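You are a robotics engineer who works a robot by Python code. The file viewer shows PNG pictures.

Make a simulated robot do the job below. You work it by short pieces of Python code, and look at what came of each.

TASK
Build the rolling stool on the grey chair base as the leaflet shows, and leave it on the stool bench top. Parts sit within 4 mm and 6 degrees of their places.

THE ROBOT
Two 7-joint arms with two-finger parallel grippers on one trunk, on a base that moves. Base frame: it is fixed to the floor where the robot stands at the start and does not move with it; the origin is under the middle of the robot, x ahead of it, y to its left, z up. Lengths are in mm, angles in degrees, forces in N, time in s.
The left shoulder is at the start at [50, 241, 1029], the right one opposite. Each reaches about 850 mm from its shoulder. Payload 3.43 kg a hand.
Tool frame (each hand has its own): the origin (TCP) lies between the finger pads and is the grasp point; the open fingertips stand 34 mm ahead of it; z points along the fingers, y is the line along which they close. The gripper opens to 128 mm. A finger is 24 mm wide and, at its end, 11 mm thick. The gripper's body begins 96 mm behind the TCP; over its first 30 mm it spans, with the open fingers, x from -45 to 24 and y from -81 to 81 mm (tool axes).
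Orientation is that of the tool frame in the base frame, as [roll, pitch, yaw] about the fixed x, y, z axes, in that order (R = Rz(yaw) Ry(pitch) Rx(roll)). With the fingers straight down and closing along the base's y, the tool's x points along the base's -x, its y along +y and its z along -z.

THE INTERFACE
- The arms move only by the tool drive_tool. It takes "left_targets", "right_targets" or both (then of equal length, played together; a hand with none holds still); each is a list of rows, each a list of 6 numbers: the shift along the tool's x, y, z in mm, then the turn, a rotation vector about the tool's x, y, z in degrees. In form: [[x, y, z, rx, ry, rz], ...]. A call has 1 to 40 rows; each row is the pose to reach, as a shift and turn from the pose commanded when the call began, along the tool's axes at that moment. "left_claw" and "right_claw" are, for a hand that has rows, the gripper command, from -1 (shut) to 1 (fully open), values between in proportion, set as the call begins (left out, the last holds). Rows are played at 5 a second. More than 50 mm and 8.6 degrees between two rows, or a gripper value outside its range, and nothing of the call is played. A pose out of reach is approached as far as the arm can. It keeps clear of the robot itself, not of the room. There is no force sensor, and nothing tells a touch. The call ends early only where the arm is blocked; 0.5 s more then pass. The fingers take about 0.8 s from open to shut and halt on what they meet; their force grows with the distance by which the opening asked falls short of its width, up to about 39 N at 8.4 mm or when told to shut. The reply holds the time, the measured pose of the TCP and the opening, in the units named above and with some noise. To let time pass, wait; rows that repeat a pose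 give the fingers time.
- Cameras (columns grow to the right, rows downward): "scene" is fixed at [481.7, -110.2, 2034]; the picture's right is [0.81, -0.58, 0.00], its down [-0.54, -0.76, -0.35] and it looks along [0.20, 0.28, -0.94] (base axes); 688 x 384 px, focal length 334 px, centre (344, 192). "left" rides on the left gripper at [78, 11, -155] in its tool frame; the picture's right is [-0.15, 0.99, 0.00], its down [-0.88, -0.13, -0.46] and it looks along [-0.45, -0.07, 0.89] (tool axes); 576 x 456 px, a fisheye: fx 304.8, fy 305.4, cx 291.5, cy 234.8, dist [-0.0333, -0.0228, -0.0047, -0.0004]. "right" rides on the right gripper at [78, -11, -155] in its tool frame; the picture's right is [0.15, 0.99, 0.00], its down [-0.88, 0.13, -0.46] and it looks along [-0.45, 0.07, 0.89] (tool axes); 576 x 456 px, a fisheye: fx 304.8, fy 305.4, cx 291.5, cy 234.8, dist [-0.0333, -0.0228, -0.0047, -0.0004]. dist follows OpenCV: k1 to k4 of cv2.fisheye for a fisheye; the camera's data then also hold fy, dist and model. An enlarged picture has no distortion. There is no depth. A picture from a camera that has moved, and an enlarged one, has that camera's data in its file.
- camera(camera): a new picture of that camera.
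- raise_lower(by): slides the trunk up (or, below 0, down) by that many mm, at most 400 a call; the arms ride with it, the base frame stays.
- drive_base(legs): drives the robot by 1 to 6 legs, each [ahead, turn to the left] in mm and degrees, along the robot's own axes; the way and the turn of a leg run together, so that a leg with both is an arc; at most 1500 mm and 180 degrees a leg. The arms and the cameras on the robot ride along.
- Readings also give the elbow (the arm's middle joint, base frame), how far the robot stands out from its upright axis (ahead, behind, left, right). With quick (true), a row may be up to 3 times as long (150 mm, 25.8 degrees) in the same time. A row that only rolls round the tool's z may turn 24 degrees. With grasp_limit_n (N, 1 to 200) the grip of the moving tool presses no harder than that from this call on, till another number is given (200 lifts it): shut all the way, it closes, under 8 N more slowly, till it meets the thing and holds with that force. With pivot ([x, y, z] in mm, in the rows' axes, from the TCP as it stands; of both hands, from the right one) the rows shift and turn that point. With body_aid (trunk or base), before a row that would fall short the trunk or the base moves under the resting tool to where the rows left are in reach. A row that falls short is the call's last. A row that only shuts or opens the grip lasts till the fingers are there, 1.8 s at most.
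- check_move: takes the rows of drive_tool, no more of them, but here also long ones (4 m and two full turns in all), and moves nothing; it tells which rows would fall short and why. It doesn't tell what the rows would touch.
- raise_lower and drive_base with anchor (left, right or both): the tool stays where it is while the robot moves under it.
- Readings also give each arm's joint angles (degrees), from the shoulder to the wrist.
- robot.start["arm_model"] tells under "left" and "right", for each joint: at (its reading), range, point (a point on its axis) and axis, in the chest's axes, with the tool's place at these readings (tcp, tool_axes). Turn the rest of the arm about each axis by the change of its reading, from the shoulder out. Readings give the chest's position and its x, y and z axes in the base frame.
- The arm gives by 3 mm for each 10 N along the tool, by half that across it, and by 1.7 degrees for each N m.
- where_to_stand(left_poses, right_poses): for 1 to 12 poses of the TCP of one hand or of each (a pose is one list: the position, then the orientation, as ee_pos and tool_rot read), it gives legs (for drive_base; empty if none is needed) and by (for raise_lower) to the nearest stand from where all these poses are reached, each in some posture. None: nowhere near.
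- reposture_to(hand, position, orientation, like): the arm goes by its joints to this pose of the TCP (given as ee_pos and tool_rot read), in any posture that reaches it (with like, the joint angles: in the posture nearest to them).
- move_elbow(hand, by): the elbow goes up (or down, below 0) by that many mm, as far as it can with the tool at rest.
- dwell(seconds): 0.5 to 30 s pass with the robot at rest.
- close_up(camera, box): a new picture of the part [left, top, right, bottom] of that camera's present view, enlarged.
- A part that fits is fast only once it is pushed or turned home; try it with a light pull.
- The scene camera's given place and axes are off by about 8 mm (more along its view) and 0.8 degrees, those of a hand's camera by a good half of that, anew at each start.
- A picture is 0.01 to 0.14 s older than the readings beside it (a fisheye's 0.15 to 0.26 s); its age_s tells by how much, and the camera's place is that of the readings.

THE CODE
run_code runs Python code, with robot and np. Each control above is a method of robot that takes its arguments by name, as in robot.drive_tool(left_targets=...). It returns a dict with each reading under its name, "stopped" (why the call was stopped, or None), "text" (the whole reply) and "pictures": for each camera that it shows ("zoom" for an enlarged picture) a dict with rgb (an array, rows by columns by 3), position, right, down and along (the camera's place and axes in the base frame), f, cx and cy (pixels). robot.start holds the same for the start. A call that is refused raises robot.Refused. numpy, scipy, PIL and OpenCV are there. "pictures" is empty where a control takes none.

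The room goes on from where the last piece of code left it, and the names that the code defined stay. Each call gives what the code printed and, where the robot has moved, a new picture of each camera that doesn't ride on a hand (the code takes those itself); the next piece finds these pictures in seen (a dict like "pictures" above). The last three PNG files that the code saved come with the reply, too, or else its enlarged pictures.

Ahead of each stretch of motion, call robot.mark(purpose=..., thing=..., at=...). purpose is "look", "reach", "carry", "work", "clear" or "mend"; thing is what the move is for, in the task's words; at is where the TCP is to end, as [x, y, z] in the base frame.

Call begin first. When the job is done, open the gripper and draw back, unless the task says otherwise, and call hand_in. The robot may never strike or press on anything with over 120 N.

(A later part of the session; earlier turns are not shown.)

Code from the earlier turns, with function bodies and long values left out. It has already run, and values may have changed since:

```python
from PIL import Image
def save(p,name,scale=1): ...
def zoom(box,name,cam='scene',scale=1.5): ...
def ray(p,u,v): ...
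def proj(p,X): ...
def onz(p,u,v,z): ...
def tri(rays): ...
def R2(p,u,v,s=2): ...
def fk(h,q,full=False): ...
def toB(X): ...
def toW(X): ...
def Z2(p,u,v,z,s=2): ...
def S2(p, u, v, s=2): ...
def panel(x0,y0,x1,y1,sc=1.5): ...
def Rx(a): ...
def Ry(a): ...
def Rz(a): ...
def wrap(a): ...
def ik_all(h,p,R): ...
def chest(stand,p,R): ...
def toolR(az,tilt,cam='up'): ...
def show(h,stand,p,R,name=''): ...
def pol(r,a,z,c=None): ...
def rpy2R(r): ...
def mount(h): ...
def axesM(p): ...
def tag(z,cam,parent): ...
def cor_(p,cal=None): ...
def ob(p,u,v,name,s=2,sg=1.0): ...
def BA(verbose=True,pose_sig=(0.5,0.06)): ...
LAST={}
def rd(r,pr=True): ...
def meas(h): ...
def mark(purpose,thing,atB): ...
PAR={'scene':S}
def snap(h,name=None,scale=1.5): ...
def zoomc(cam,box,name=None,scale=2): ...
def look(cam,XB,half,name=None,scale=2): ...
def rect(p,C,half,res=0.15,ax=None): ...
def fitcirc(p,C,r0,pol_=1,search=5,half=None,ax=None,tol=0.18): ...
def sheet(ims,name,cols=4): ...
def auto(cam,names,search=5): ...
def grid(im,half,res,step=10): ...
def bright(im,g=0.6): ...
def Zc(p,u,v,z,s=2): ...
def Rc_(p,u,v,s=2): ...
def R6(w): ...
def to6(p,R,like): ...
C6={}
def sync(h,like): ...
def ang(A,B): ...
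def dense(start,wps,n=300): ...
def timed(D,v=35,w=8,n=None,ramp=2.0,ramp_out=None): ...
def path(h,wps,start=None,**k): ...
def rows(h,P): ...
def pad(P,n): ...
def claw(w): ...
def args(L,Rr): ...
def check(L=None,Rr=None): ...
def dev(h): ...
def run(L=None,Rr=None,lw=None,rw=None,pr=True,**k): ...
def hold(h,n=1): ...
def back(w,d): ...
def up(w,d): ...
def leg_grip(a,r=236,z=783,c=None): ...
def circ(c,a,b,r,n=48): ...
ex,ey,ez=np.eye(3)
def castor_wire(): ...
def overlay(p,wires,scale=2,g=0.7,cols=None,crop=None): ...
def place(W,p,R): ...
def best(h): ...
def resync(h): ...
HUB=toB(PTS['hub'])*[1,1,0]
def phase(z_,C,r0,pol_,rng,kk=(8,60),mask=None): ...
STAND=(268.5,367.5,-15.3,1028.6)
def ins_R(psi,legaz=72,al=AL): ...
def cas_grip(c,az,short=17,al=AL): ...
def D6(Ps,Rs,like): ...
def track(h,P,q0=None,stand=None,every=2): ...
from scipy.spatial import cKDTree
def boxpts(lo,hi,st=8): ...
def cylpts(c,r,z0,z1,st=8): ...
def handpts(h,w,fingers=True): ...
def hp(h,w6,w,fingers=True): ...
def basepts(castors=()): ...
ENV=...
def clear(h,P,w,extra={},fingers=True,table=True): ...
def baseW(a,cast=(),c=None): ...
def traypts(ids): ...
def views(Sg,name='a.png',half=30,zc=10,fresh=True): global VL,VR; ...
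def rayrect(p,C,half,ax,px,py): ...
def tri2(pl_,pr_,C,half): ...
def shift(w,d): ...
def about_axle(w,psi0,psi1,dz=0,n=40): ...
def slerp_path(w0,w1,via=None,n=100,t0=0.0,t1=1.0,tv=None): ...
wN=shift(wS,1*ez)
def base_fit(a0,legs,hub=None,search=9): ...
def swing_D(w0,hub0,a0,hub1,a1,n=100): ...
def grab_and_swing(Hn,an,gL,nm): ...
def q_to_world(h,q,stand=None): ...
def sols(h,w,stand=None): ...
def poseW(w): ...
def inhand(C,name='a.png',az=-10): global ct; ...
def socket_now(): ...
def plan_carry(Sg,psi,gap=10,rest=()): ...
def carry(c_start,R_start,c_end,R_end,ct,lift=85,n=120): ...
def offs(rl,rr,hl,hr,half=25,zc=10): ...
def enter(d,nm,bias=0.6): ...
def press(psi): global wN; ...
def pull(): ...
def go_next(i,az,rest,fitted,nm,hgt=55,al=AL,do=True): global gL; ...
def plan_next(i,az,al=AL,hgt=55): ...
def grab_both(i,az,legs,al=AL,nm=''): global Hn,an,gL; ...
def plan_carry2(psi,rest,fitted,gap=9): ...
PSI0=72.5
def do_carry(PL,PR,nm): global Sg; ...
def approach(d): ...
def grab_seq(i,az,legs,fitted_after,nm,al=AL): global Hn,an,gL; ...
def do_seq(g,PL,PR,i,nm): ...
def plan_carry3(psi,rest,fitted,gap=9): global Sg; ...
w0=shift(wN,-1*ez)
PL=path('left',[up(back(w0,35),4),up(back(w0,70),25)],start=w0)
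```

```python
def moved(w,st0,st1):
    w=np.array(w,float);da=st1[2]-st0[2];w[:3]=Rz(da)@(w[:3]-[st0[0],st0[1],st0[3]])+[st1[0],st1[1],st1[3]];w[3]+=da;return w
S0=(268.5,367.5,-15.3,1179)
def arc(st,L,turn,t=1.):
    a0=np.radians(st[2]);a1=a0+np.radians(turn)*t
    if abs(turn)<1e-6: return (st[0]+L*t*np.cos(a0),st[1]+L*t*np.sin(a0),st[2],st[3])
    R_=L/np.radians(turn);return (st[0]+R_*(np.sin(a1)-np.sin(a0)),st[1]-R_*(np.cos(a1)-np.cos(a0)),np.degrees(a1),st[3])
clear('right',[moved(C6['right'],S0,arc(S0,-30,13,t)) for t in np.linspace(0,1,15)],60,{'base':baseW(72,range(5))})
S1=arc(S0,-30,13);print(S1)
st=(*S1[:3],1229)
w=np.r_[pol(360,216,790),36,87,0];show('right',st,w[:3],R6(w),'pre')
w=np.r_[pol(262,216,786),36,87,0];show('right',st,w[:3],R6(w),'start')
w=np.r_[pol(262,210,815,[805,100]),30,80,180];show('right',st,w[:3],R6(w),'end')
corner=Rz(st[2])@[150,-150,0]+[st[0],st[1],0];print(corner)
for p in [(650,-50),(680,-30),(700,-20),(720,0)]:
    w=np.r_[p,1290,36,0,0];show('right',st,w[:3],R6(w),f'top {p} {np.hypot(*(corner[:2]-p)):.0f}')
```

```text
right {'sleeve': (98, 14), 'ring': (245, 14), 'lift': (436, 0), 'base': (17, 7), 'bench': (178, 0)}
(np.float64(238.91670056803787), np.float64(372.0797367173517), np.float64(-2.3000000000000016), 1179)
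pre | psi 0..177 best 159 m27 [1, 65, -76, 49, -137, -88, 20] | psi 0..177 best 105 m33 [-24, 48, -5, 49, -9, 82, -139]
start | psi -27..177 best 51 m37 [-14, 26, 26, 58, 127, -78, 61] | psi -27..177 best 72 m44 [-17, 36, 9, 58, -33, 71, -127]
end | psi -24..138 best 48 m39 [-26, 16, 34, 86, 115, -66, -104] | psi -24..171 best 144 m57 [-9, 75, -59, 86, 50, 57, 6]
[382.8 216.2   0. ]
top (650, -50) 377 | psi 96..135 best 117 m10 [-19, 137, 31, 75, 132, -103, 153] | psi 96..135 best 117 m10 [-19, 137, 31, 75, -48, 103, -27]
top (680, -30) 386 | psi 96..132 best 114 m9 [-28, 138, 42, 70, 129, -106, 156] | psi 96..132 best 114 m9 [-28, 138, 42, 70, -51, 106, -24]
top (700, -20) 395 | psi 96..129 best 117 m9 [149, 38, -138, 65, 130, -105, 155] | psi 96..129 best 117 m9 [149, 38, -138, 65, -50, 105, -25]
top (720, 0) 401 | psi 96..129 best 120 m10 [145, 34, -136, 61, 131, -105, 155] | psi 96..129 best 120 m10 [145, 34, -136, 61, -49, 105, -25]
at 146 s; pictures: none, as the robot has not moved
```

```python
clear('right',[moved(C6['right'],S0,arc(S0,-45,3,t)) for t in np.linspace(0,1,8)],60,{'base':baseW(72,range(5))})
def stand_now():
    x,y,hd=LAST['robot x, y, heading'];b=(toB([x,y,0])+toB(LAST['chest position']))/2;return (b[0],b[1],hd-19.3,LAST['chest position'][2])
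def after_body():
    global STAND
    st=stand_now();snap('left');snap('right')
    for h in C6: C6[h]=moved(C6[h],STAND,st);resync(h)
    STAND=st;print(np.round(STAND,1),C6)
STAND=S0
mark('reach','chair base, to turn it over',pol(262,216,786))
r=rd(robot.drive_base(legs=[[-45,3]]))
r=rd(robot.raise_lower(by=47));print(LAST['trunk travel left (down, up)'])
after_body()
```

```text
right {'sleeve': (151, 7), 'ring': (281, 7), 'lift': (436, 0), 'base': (31, 7), 'bench': (178, 2)}
t 147.1 stop None stand [223.9 376.9] -12.4 chest [ 222.7  378.7 1179.9]
   left [ 809.7  500.9 1070.7] w 63.7 q [77, 78, -75, 118, -98, 31, -118]
   right [840.5 366.4 931.1] w 60.0 q [80, 1, -87, 41, 119, -57, 120]
t 148.2 stop None stand [223.7 377. ] -12.4 chest [ 223.7  378.  1224.1]
   left [ 810.6  501.2 1118.9] w 63.7 q [78, 78, -76, 118, -98, 31, -118]
   right [841.2 367.1 977. ] w 60.0 q [81, 1, -88, 41, 120, -57, 120]
[-399.0, 2.0]
[ 223.7  377.5  -12.4 1224.1] {'left': array([ 811.6,  500.8, 1118. ,  -47.8,   62.3,  125.7]), 'right': array([841.2, 367.4, 977.2,  74.8,  44.8,  -0.1])}
at 148 s; pictures: scene
```

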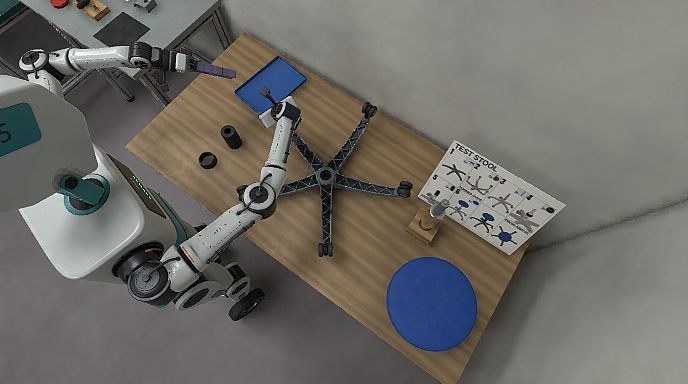

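```python
C=HUB+[0,0,781.8];z_=look('scene',C,50);Xh,r,e,vis=fitcirc(z_,C,23.4,1,7);print('hub',Xh,r,e)
Hn=Xh*[1,1,0]
nB=Rz(216)@ex;tB=Rz(306)@ex
C=pol(260,216,793,Hn);z_=look('scene',C,110);im,X=rect(z_,C,90,0.2,(nB,-tB))
Image.fromarray(grid(bright(im),90,0.2,10)).save('a.png')
```

```text
hub [811.7  98.5 781.8] 23.34089120864235 0.018167483940912117
at 148 s; pictures: a.png
```

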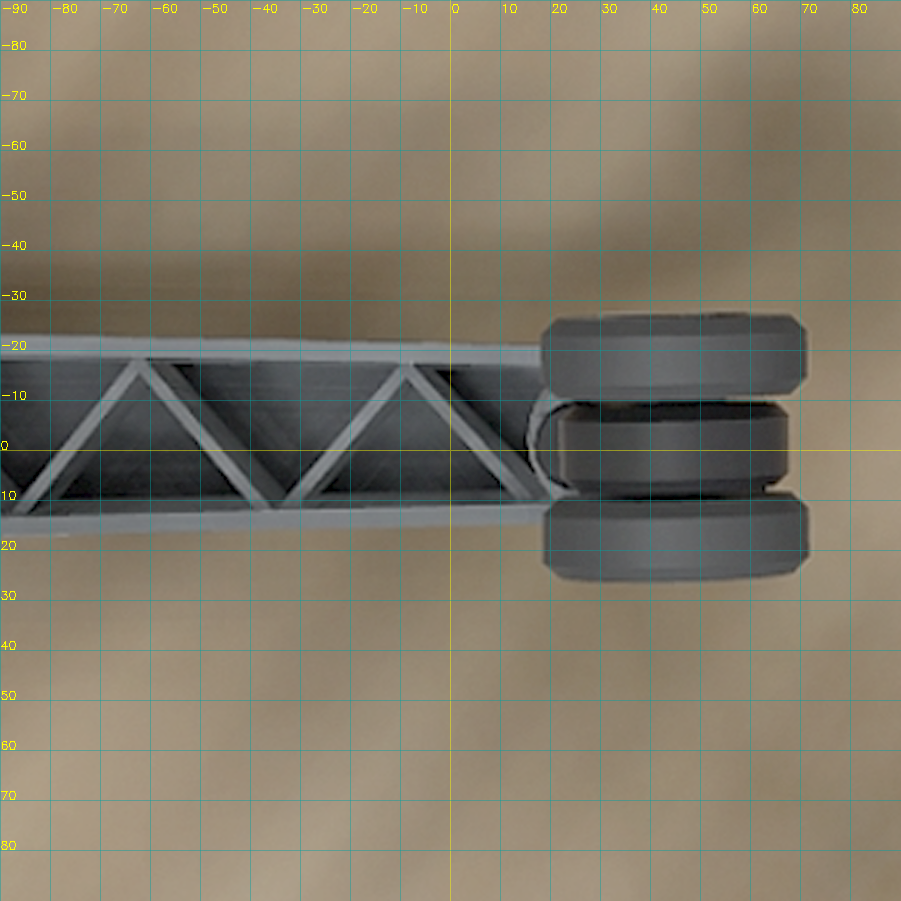

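```python
aB=216.7;RG,ZG=262,786
BP=basepts(range(5))            # leg 0 along +x, upside down
def h_up(t): t=np.radians(t);return np.max((RG-BP[:,0])*np.sin(t)+(ZG-BP[:,2])*np.cos(t))
def h_dn(t): t=np.radians(t);return np.max((RG-BP[:,0])*np.sin(t)-(ZG-BP[:,2])*np.cos(t))
print([(t,round(h_up(t))) for t in range(0,100,10)]);print([(t,round(h_dn(t))) for t in range(0,100,10)])
gB=np.r_[pol(RG,aB,ZG,Hn),aB-180,87,0];preB=back(gB,98)
HANG=np.array([672,-5.]);ZH=720+552+18
def raise_D(w0):
    out=[]
    for t in np.linspace(0,84,85):
        k=t/84;out.append(np.r_[w0[:2]+(HANG-w0[:2])*k,720+h_up(t)+(w0[2]-ZG)*(1-k),w0[3],w0[4]-t*87/90,w0[5]])
    a=out[-1]
    for k in np.linspace(0,1,8)[1:]: out.append(a*(1-k)+k*np.r_[HANG,ZH,w0[3],0,w0[5]])
    return np.array(out)
PA=path('right',[np.r_[690,90,985,55,55,0],np.r_[540,-100,890,38,80,0],preB])
clear('right',PA,60,{'base':baseW(aB,range(5),Hn)})
Dr=raise_D(gB);top=Dr[-1];sp=[top+[0,0,0,0,0,-k] for k in (45,90,135,180)]
endB=np.r_[pol(RG,212,815,[805,100]),32,80,-180]
dn=[np.r_[HANG+(endB[:2]-HANG)*(1-t/75),720+h_dn(t),35,min(80,90-t),-180] for t in (75,60,45,30,15)]+[endB]
full=np.vstack([PA[1::2],PA[-1],gB,Dr[8::10],top,sp,dn]);print(len(PA),len(full))
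track('right',full,every=2);check(None,full)
```

```text
[(0, 66), (10, 120), (20, 180), (30, 258), (40, 332), (50, 396), (60, 449), (70, 498), (80, 534), (90, 554)]
[(0, 95), (10, 187), (20, 273), (30, 351), (40, 420), (50, 476), (60, 519), (70, 546), (80, 558), (90, 554)]
right {'sleeve': (183, 0), 'ring': (311, 0), 'lift': (293, 20), 'base': (2, 17), 'bench': (23, 21)}
22 33
0 [80, 9, -87, 53, 116, -54, 126] psi 84.0 jump 12
2 [75, 38, -83, 84, 111, -47, 135] psi 84.0 jump 14
4 [69, 64, -82, 99, 122, -39, 125] psi 90.0 jump 13
6 [46, 84, -73, 101, 162, -36, 80] psi 105.0 jump 28
7 [-24, 75, -3, 94, 162, -46, 72] psi 99.0 jump 70
8 [-23, 58, 4, 79, 155, -61, 67] psi 87.0 jump 17
10 [-2, 40, 1, 42, 143, -85, 55] psi 69.0 jump 15
12 [3, 32, 2, 49, 132, -75, 60] psi 51.0 jump 10
14 [-8, 39, 11, 91, 107, -59, 102] psi 51.0 jump 25
16 [11, 58, 6, 110, 90, -73, 148] psi 54.0 jump 20
18 [61, 50, -19, 100, 83, -109, 167] psi 42.0 jump 23
20 [107, 43, -68, 75, 97, -115, 167] psi 69.0 jump 28
22 [129, 30, -103, 55, 114, -115, 157] psi 99.0 jump 10
23 [130, 30, -107, 55, 116, -113, 111] psi 102.0 jump 46
24 [132, 29, -110, 55, 119, -112, 66] psi 105.0 jump 46
25 [133, 29, -113, 55, 121, -111, 20] psi 108.0 jump 46
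26 [135, 28, -117, 55, 123, -110, -26] psi 111.0 jump 46
28 [135, 61, -109, 92, 120, -80, -16] psi 90.0 jump 20
30 [127, 95, -132, 115, 124, -36, -47] psi 90.0 jump 26
31 [91, 86, -133, 103, 29, 34, 36] psi 120.0 jump 95
32 [57, 65, -128, 78, 59, 60, 9] psi 147.0 jump 33
right hand would fall short: row 32, 33 (row 32: joint 3, 5 at its end (1 is at the shoulder); short by 51.0 mm and 8.0 degrees; another posture of the arm reaches the last pose; with body_aid the robot looks for a place from which the rows are in reach)
at 148 s; pictures: scene
```

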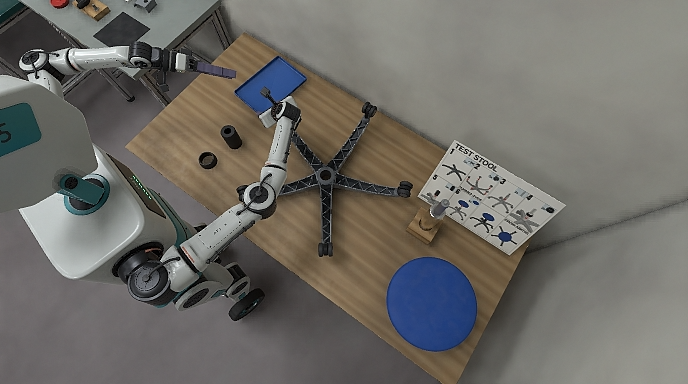

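```python
PA=path('right',[np.r_[690,90,990,55,55,0],np.r_[535,-105,940,38,76,0],np.r_[pol(392,aB,850,Hn),aB-180,85,0],back(gB,105)])
clear('right',PA,60,{'base':baseW(aB,range(5),Hn)});clear('right',path('right',[gB],start=PA[-1]),60,{'base':baseW(aB,range(5),Hn)})
full=np.vstack([PA[1::2],PA[-1],gB,Dr[8::10],top,sp,dn]);print(len(PA),len(full));check(None,full)
```

```text
right {'sleeve': (184, 0), 'ring': (311, 0), 'lift': (296, 23), 'base': (12, 19), 'bench': (23, 23)}
right {'sleeve': (521, 4), 'ring': (535, 4), 'lift': (270, 4), 'base': (11, 4), 'bench': (18, 4)}
24 34
right hand would fall short: row 33, 34 (row 33: joint 3, 5 at its end (1 is at the shoulder); short by 50.0 mm and 8.0 degrees; another posture of the arm reaches the last pose; with body_aid the robot looks for a place from which the rows are in reach)
at 148 s; pictures: scene
```

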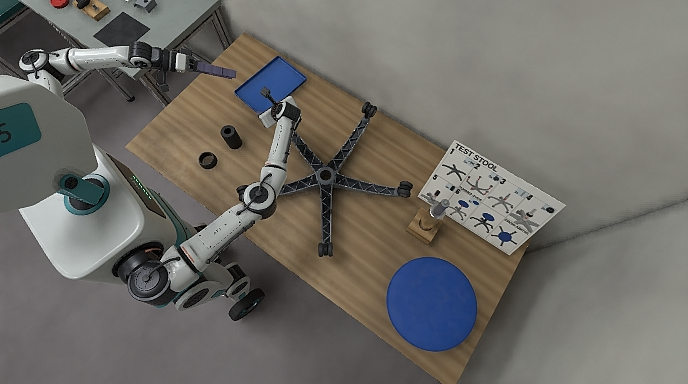

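```python
PA=path('right',[np.r_[690,90,990,55,55,0],np.r_[530,-110,940,38,76,0],np.r_[pol(398,aB,850,Hn),aB-180,85,0],back(gB,105)])
clear('right',PA,70,{'base':baseW(aB,range(5),Hn)})
mark('reach','chair base, to turn it over',gB[:3])
run(Rr=pad(PA,len(PA)+1),rw=70)
snap('right','a.png');snap('left','b.png');resync('right')
C=pol(270,aB,797,Hn);z_=look('right',C,70);im,X=rect(z_,C,70,0.2,(-Rz(aB+90)@ex*-1,Rz(aB)@ex))
Image.fromarray(grid(bright(im),70,0.2,10)).save('c.png')
```

```text
right {'sleeve': (181, 0), 'ring': (308, 0), 'lift': (291, 23), 'base': (20, 19), 'bench': (23, 23)}
t 154.5 chest z 1226.9
   left [ 810.8  500.9 1118.1] dev [-0.8  0.   0.1] [-0.   0.  -0.1] w 63.7 q [78, 78, -76, 118, -98, 30, -118] elb [ 470.  878. 1214.]
   right [ 516.6 -120.8  790.9] dev [-1.  -0.1 -0.6] [-0.1 -0.1  0. ] w 69.5 q [0, 34, 19, 39, 124, -92, 58] elb [204. -45. 972.]
at 155 s; pictures: scene, a.png, b.png, c.png
```

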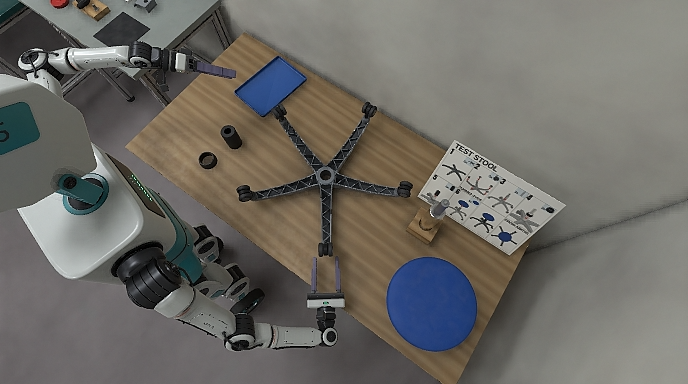

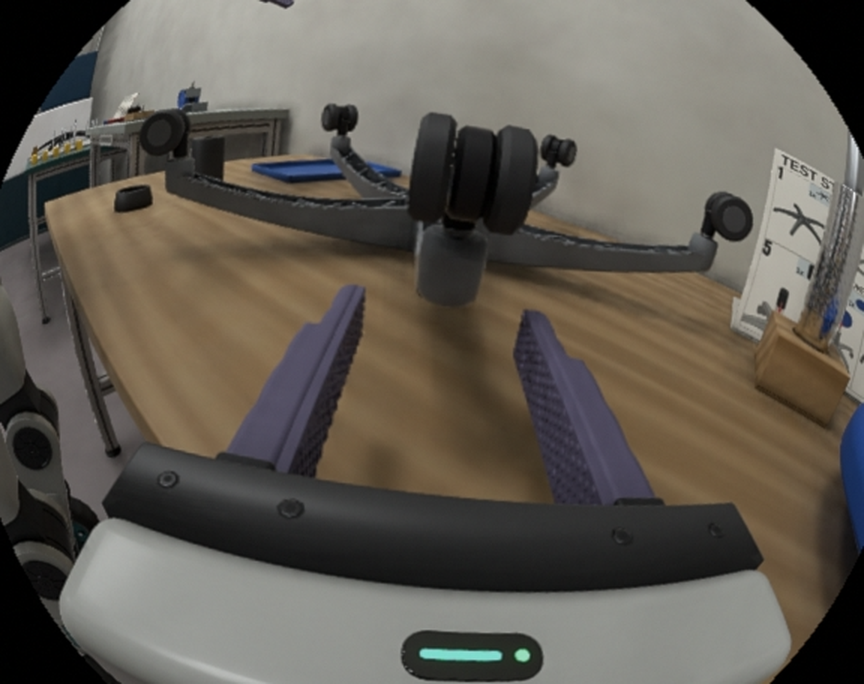

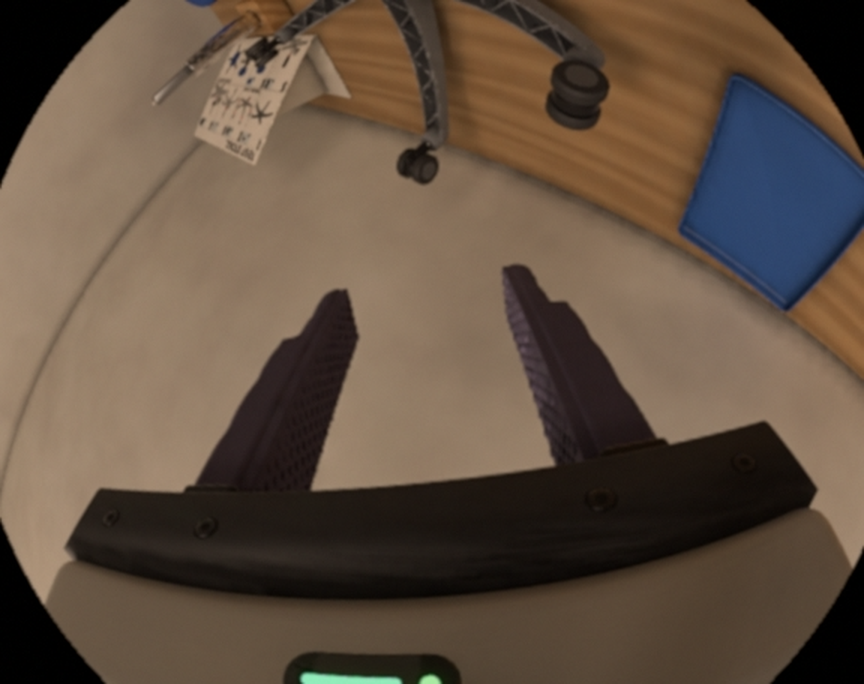

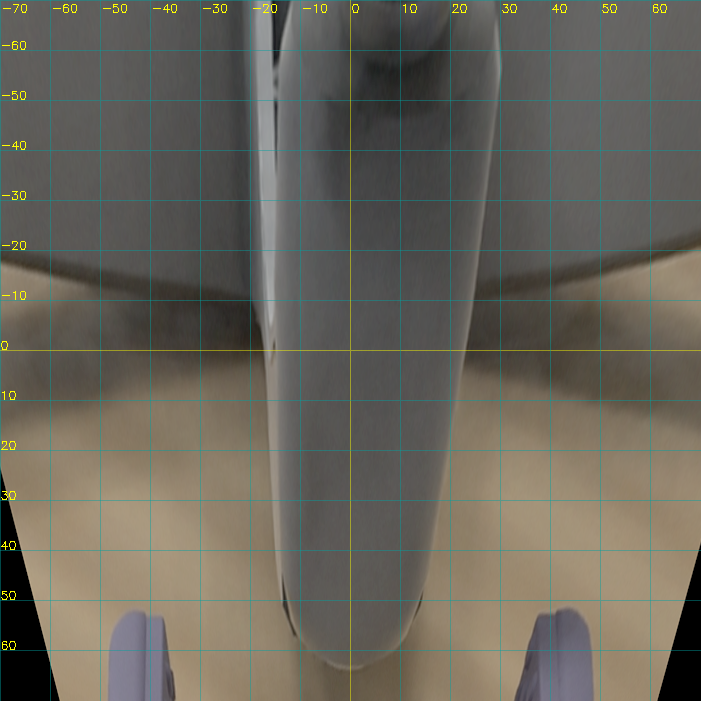

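```python
zse2=zoomc('right',[500,230,576,400],'a.png',2)
zl2=look('right',[870,-338,830],130,'b.png',2)
zk=zoomc('right',[0,230,70,420],'c.png',1.5)
```

```text
at 155 s; pictures: a.png, b.png, c.png
```

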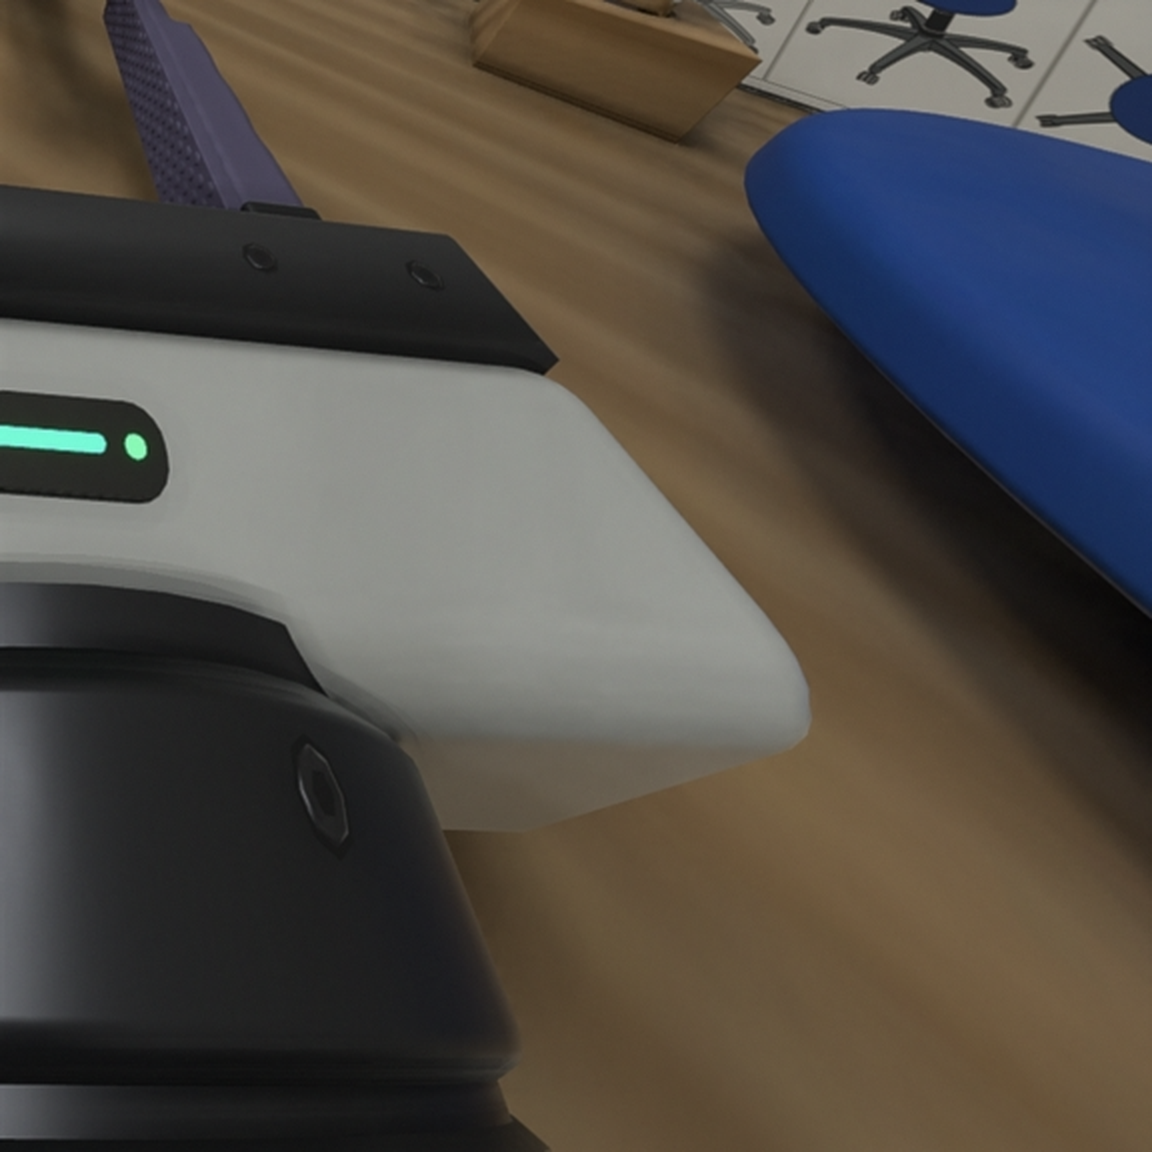

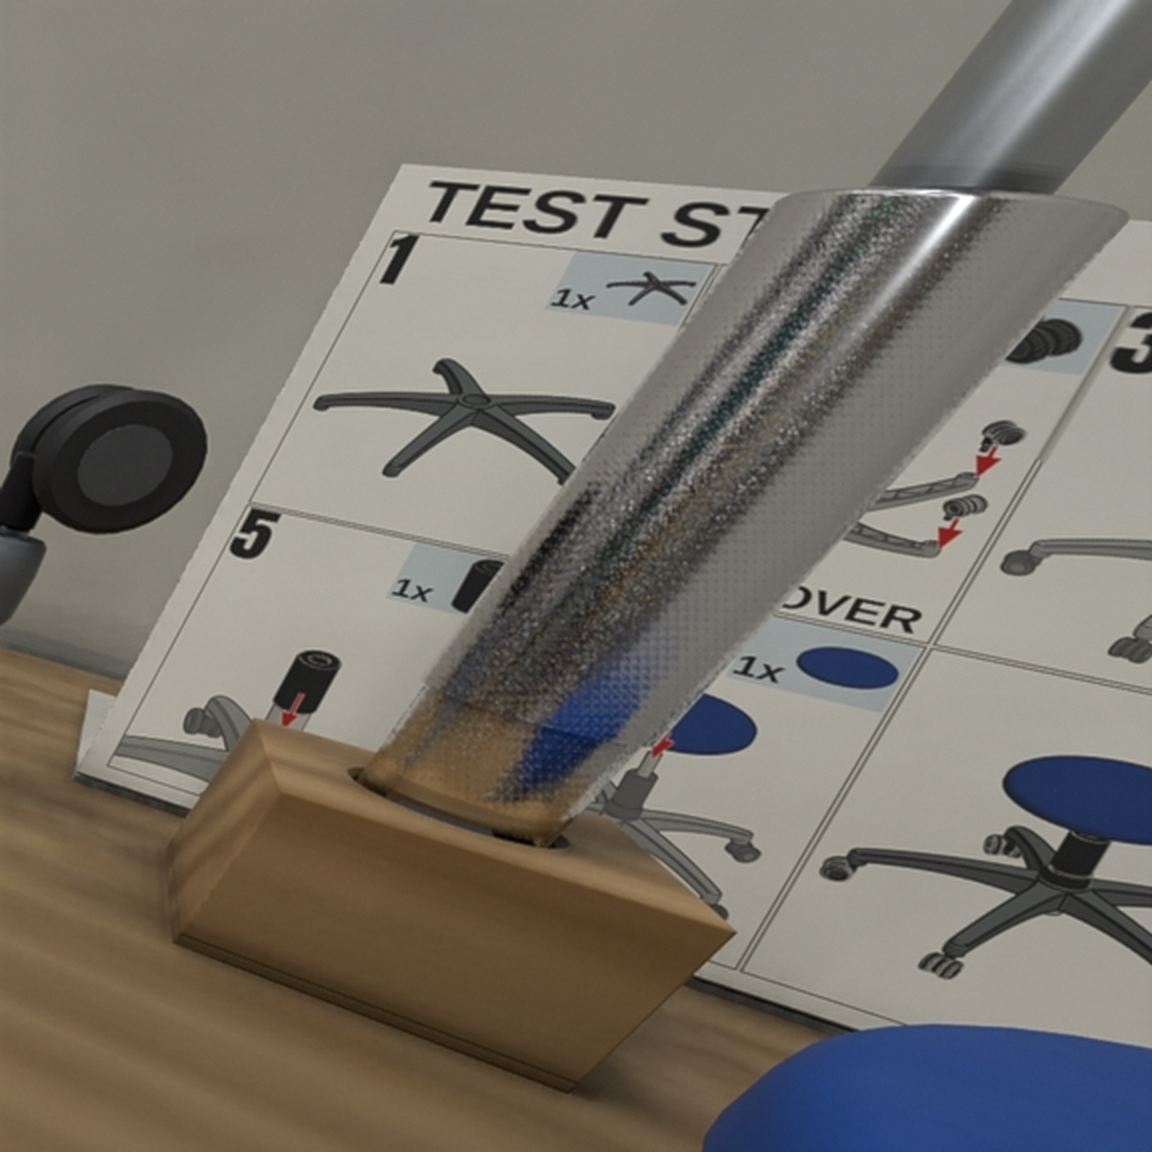

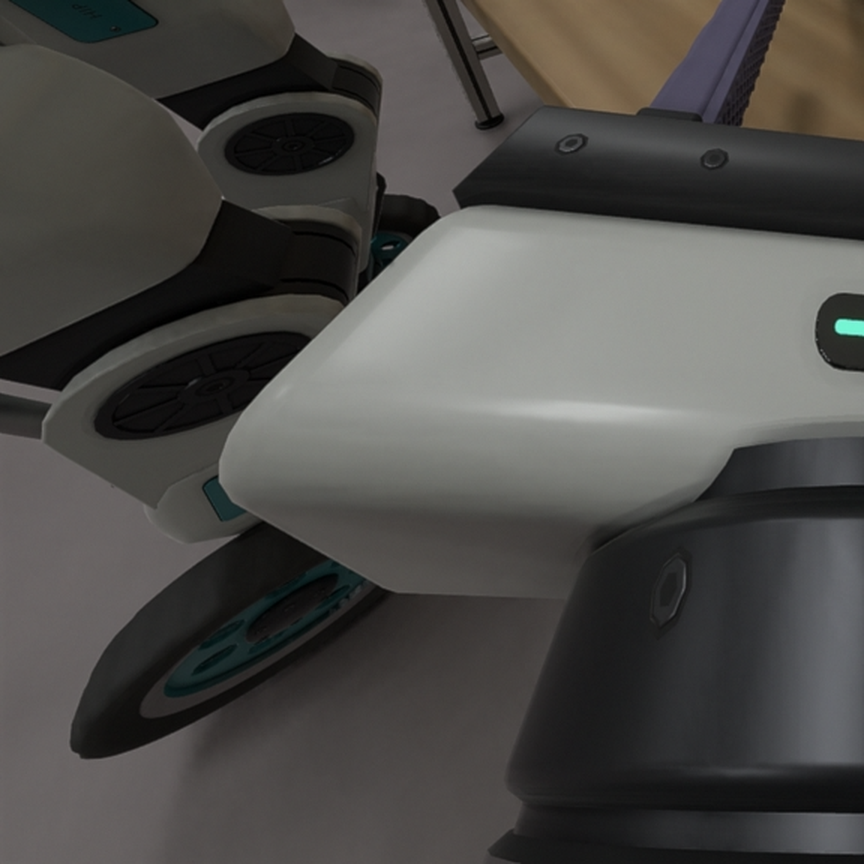

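```python
run(Rr=path('right',[gB],v=30),rw=56,pr=False);run(Rr=hold('right'),rw=0)
snap('right','a.png');resync('right');G0=PAR['right']
Dr=raise_D(C6['right']);PRa=timed(Dr,v=26,w=4.5,ramp=3);print(len(PRa));check(None,PRa)
```

```text
t 157.3 chest z 1226.9
   left [ 810.8  500.9 1118. ] dev [-0.8  0.   0. ] [-0.   0.  -0.1] w 63.7 q [78, 78, -76, 118, -98, 30, -118] elb [ 470.  878. 1214.]
   right [600.8 -58.8 788. ] dev [-0.8 -0.7  2. ] [ 0.1  0.1 -0.3] w 37.0 q [4, 26, 15, 48, 119, -80, 63] elb [232. -17. 951.]
25
every row is in reach
at 157 s; pictures: scene, a.png
```

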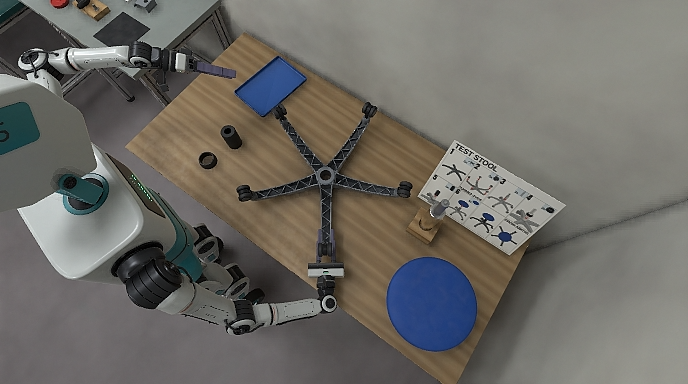

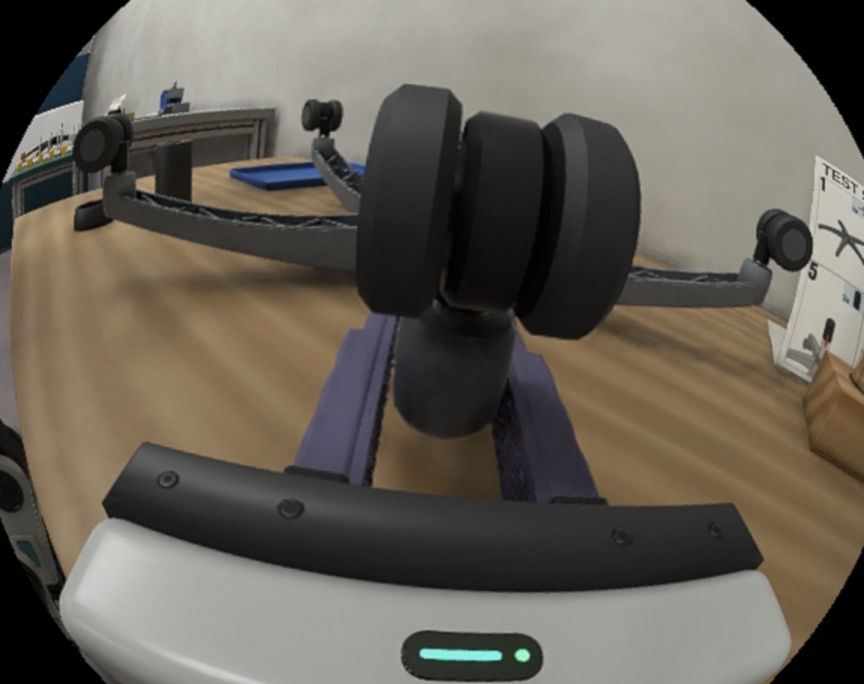

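```python
HANG=np.array([666,3.])
def base_in_hand(w,w0=None):
    """base points carried rigidly by the right hand"""
    return (BPt@R6(w).T)+w[:3]
BPt=(baseW(aB,range(5),Hn)-C6['right'][:3])@R6(C6['right'])
Dr=raise_D(C6['right']);PRa=timed(Dr,v=26,w=4.5,ramp=3)
T=cKDTree(np.vstack(list(ENV.values())));print([round(T.query(base_in_hand(w))[0].min()) for w in PRa]);print([round(base_in_hand(w)[:,2].min()-720) for w in PRa])
P1=timed(Dr[:46],v=26,w=4.5,ramp=3)
mark('carry','chair base, turning it over',Dr[-1][:3])
run(Rr=P1)
snap('right','a.png');snap('left','b.png');
```

```text
[84, 89, 95, 102, 108, 113, 117, 120, 123, 127, 128, 127, 127, 128, 131, 129, 125, 121, 118, 116, 115, 113, 114, 116, 116]
[0, 0, 1, 2, 3, 4, 6, 6, 7, 7, 8, 8, 8, 8, 8, 8, 8, 9, 9, 8, 6, 5, 11, 17, 19]
t 160.6 chest z 1230.4
   left [ 810.8  499.9 1117.9] dev [-0.8 -0.9 -0.1] [-0.   0.  -0.1] w 63.7 q [78, 78, -76, 118, -98, 30, -118] elb [ 467.  878. 1214.]
   right [ 636.3  -25.6 1084.8] dev [ 0.4  0.1 -1.4] [0.3 0.3 0.3] w 34.9 q [29, 68, -10, 110, 94, -75, 158] elb [ 236. -161. 1131.]
at 161 s; pictures: scene, a.png, b.png
```

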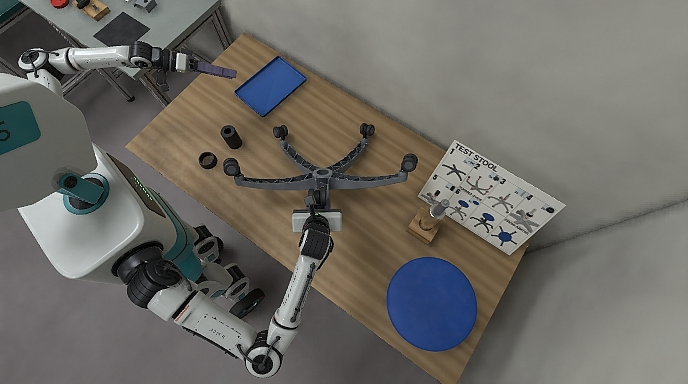

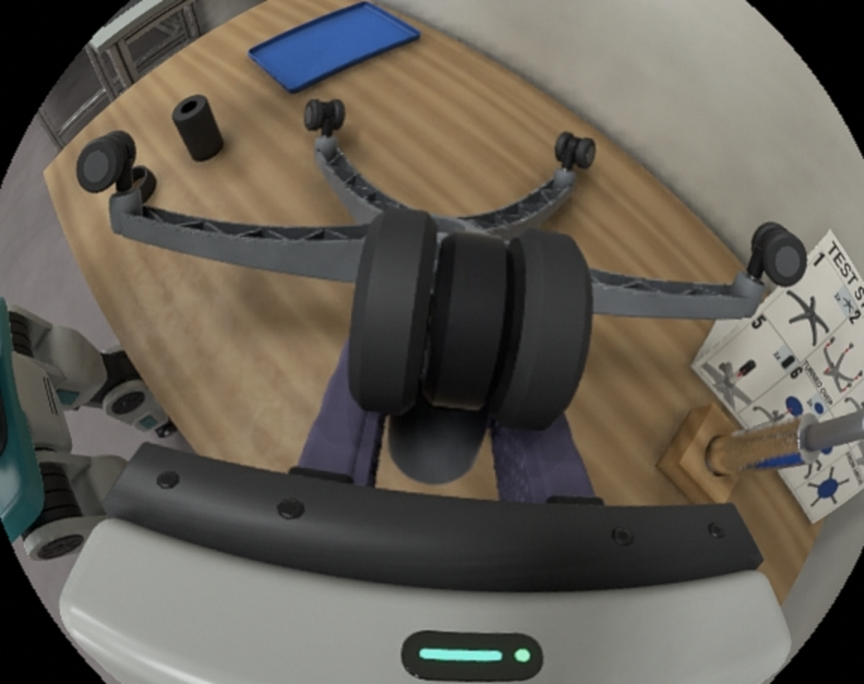

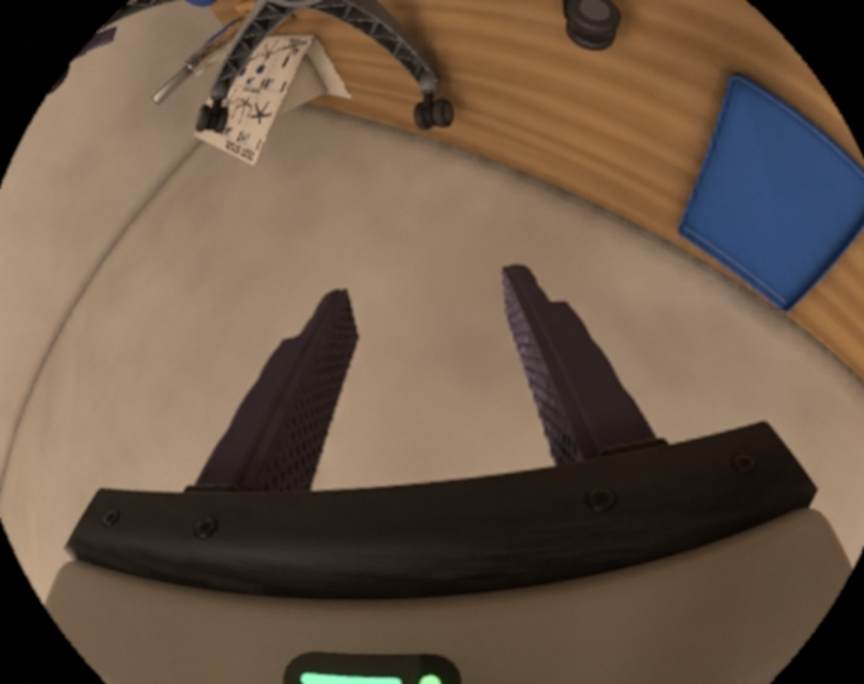

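```python
pR,RR=best('right')
zg1=look('right',pR+RR@[0,0,-15],60,'a.png',1.6)
zg2=look('left',pR+RR@[0,0,0],130,'b.png',1.6)
zg3=look('scene',pR+RR@[0,0,0],110,'c.png',1.6)
print(toB(PAR['left']['position']))
```

```text
[ 661.   582.  1141.8]
at 161 s; pictures: a.png, b.png, c.png
```

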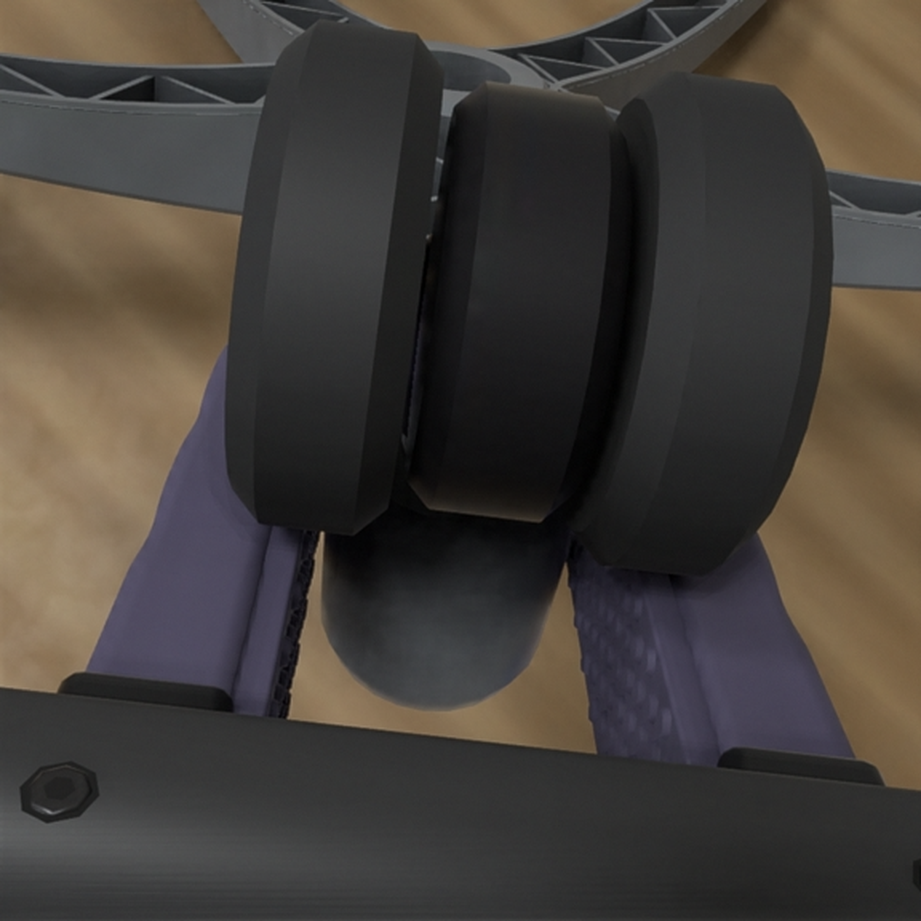

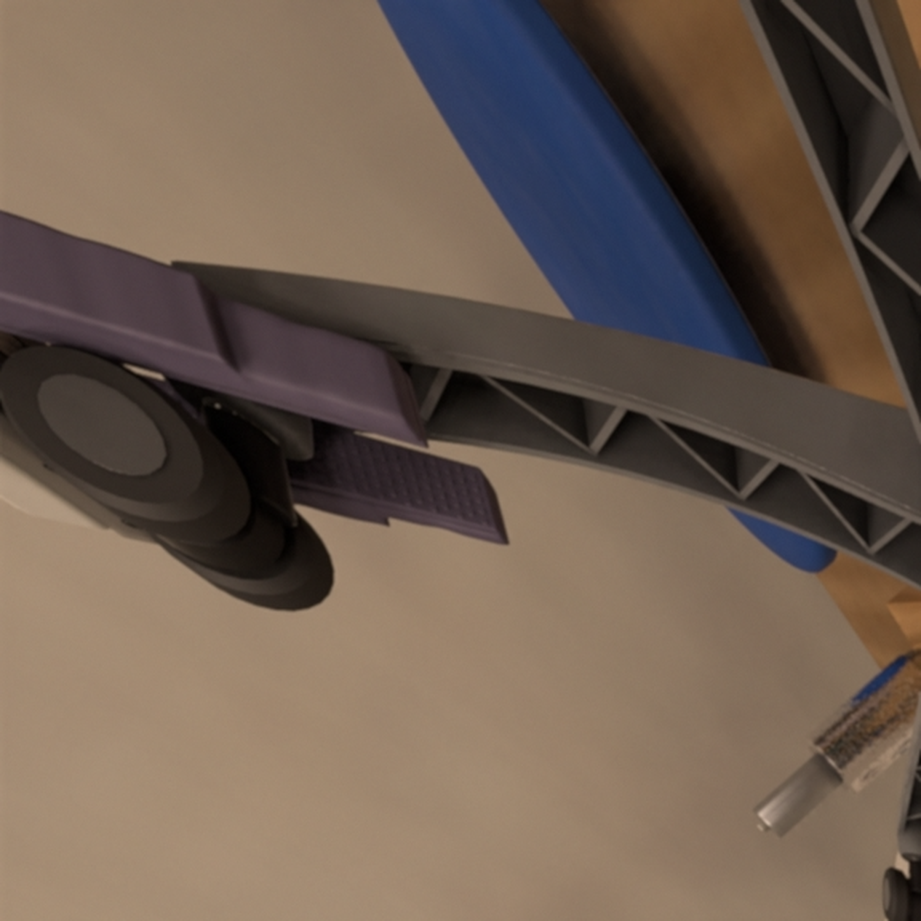

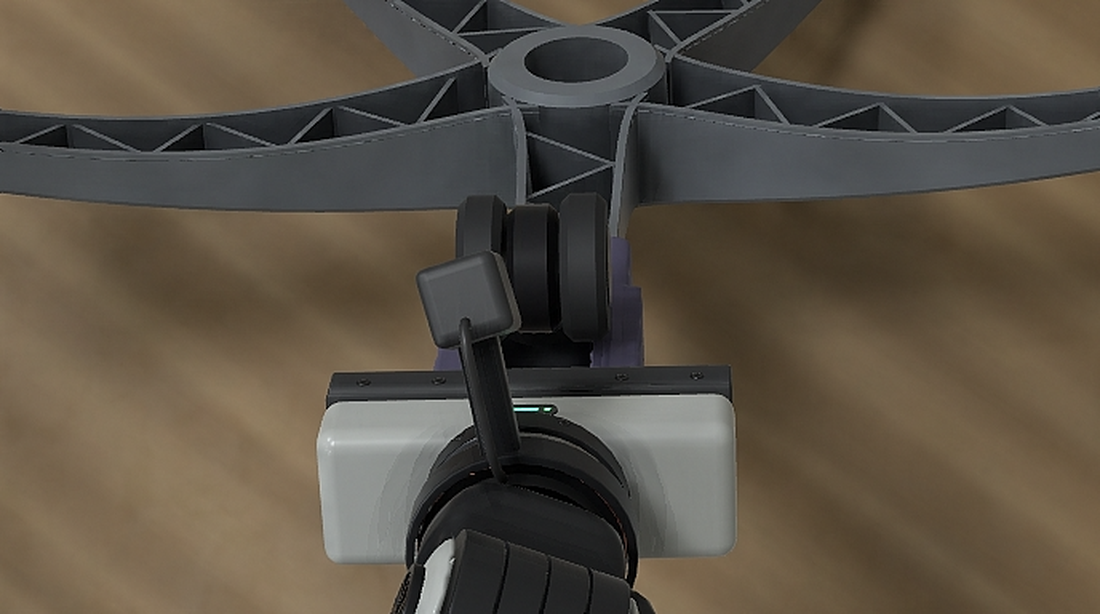

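```python
def toolside(p,yoff,half=90,res=0.2,h='right'):
    pT,RT=best(h);C=pT+RT@[0,yoff,0];im,X=rect(p,C,half,res,(RT[:,2],-RT[:,0]));return grid(bright(im),half,res,10)
print(RR.T@(toB(PAR['left']['position'])-pR))
Image.fromarray(toolside(zg2,-18.5)).save('a.png')
# hub face in the scene picture: fit the tilt
n_=Rz(aB)@ex;tt=Rz(aB+90)@ex
zh=look('scene',pR+RR@[0,0,262],70,'b.png',1.5)
zb1=look('left',pR+RR@[0,0,262],120,'c.png',1.5)
```

```text
[ 314.1 -472.8  224.3]
at 161 s; pictures: a.png, b.png, c.png
```

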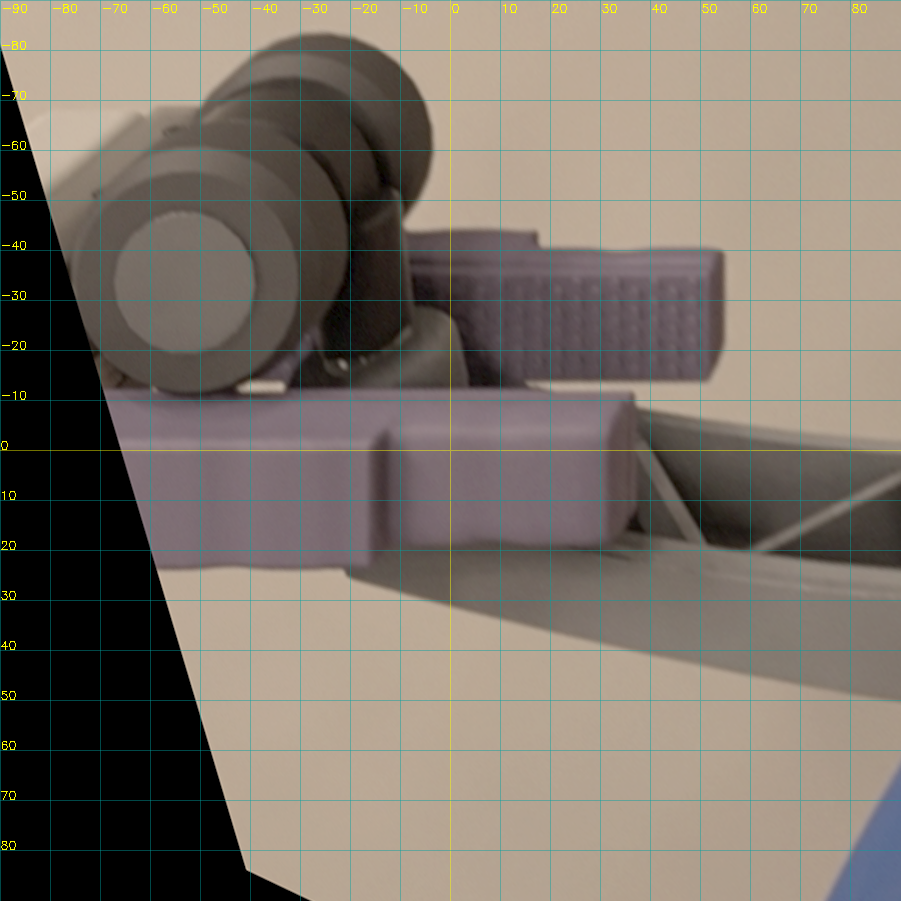

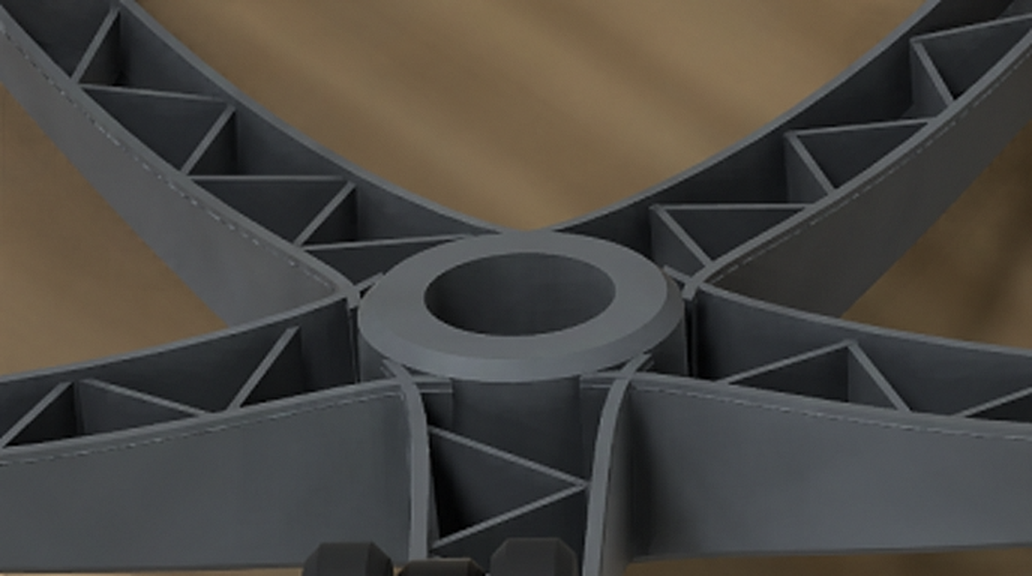

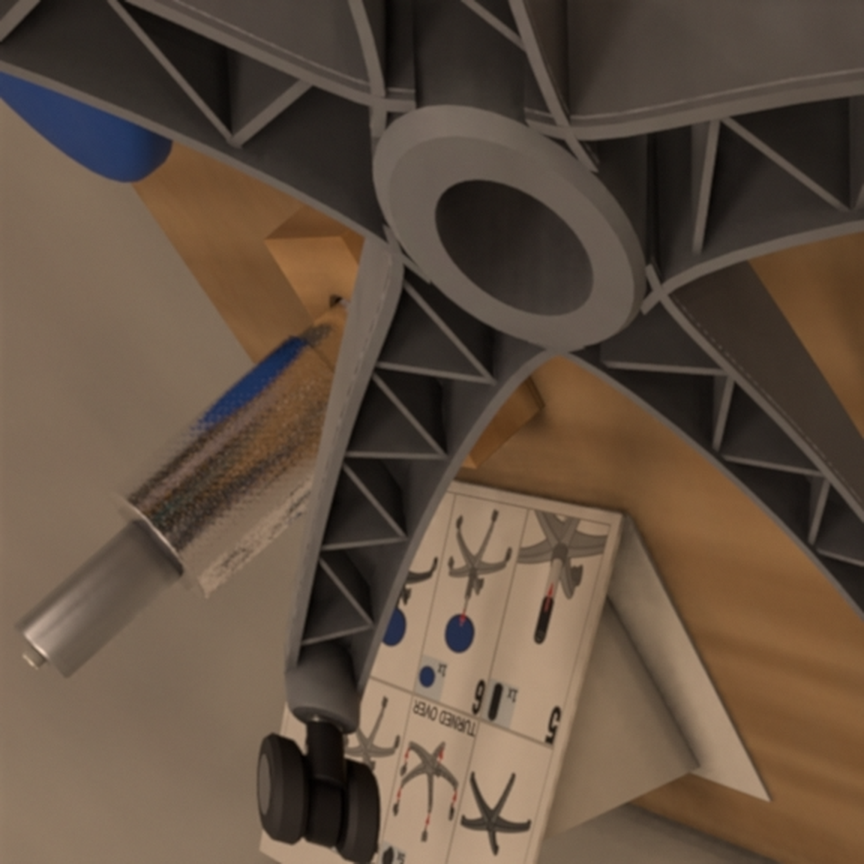

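```python
r=robot.dwell(seconds=0.5);rd(r,False);print(dev('right'),LAST['right_grip_width'])
snap('left');snap('right');zg2a=look('left',pR,100);za_=look('right',pR+RR@[0,0,-15],60)
r=robot.dwell(seconds=1.5);rd(r,False);print(dev('right'),LAST['right_grip_width'])
snap('left');snap('right');zg2b=look('left',pR,100);zb_=look('right',pR+RR@[0,0,-15],60)
sheet([toolside(zg2a,-18.5,70,.2),toolside(zg2b,-18.5,70,.2)],'a.png',2)
sheet([zg1['rgb'],za_['rgb'],zb_['rgb']],'b.png',3)
```

```text
(array([ 0.4, -0.3, -1.3]), array([0.3, 0.3, 0.2])) 34.9
(array([ 0.5, -0.3, -1.2]), array([0.3, 0.3, 0.2])) 34.9
at 163 s; pictures: scene, a.png, b.png
```

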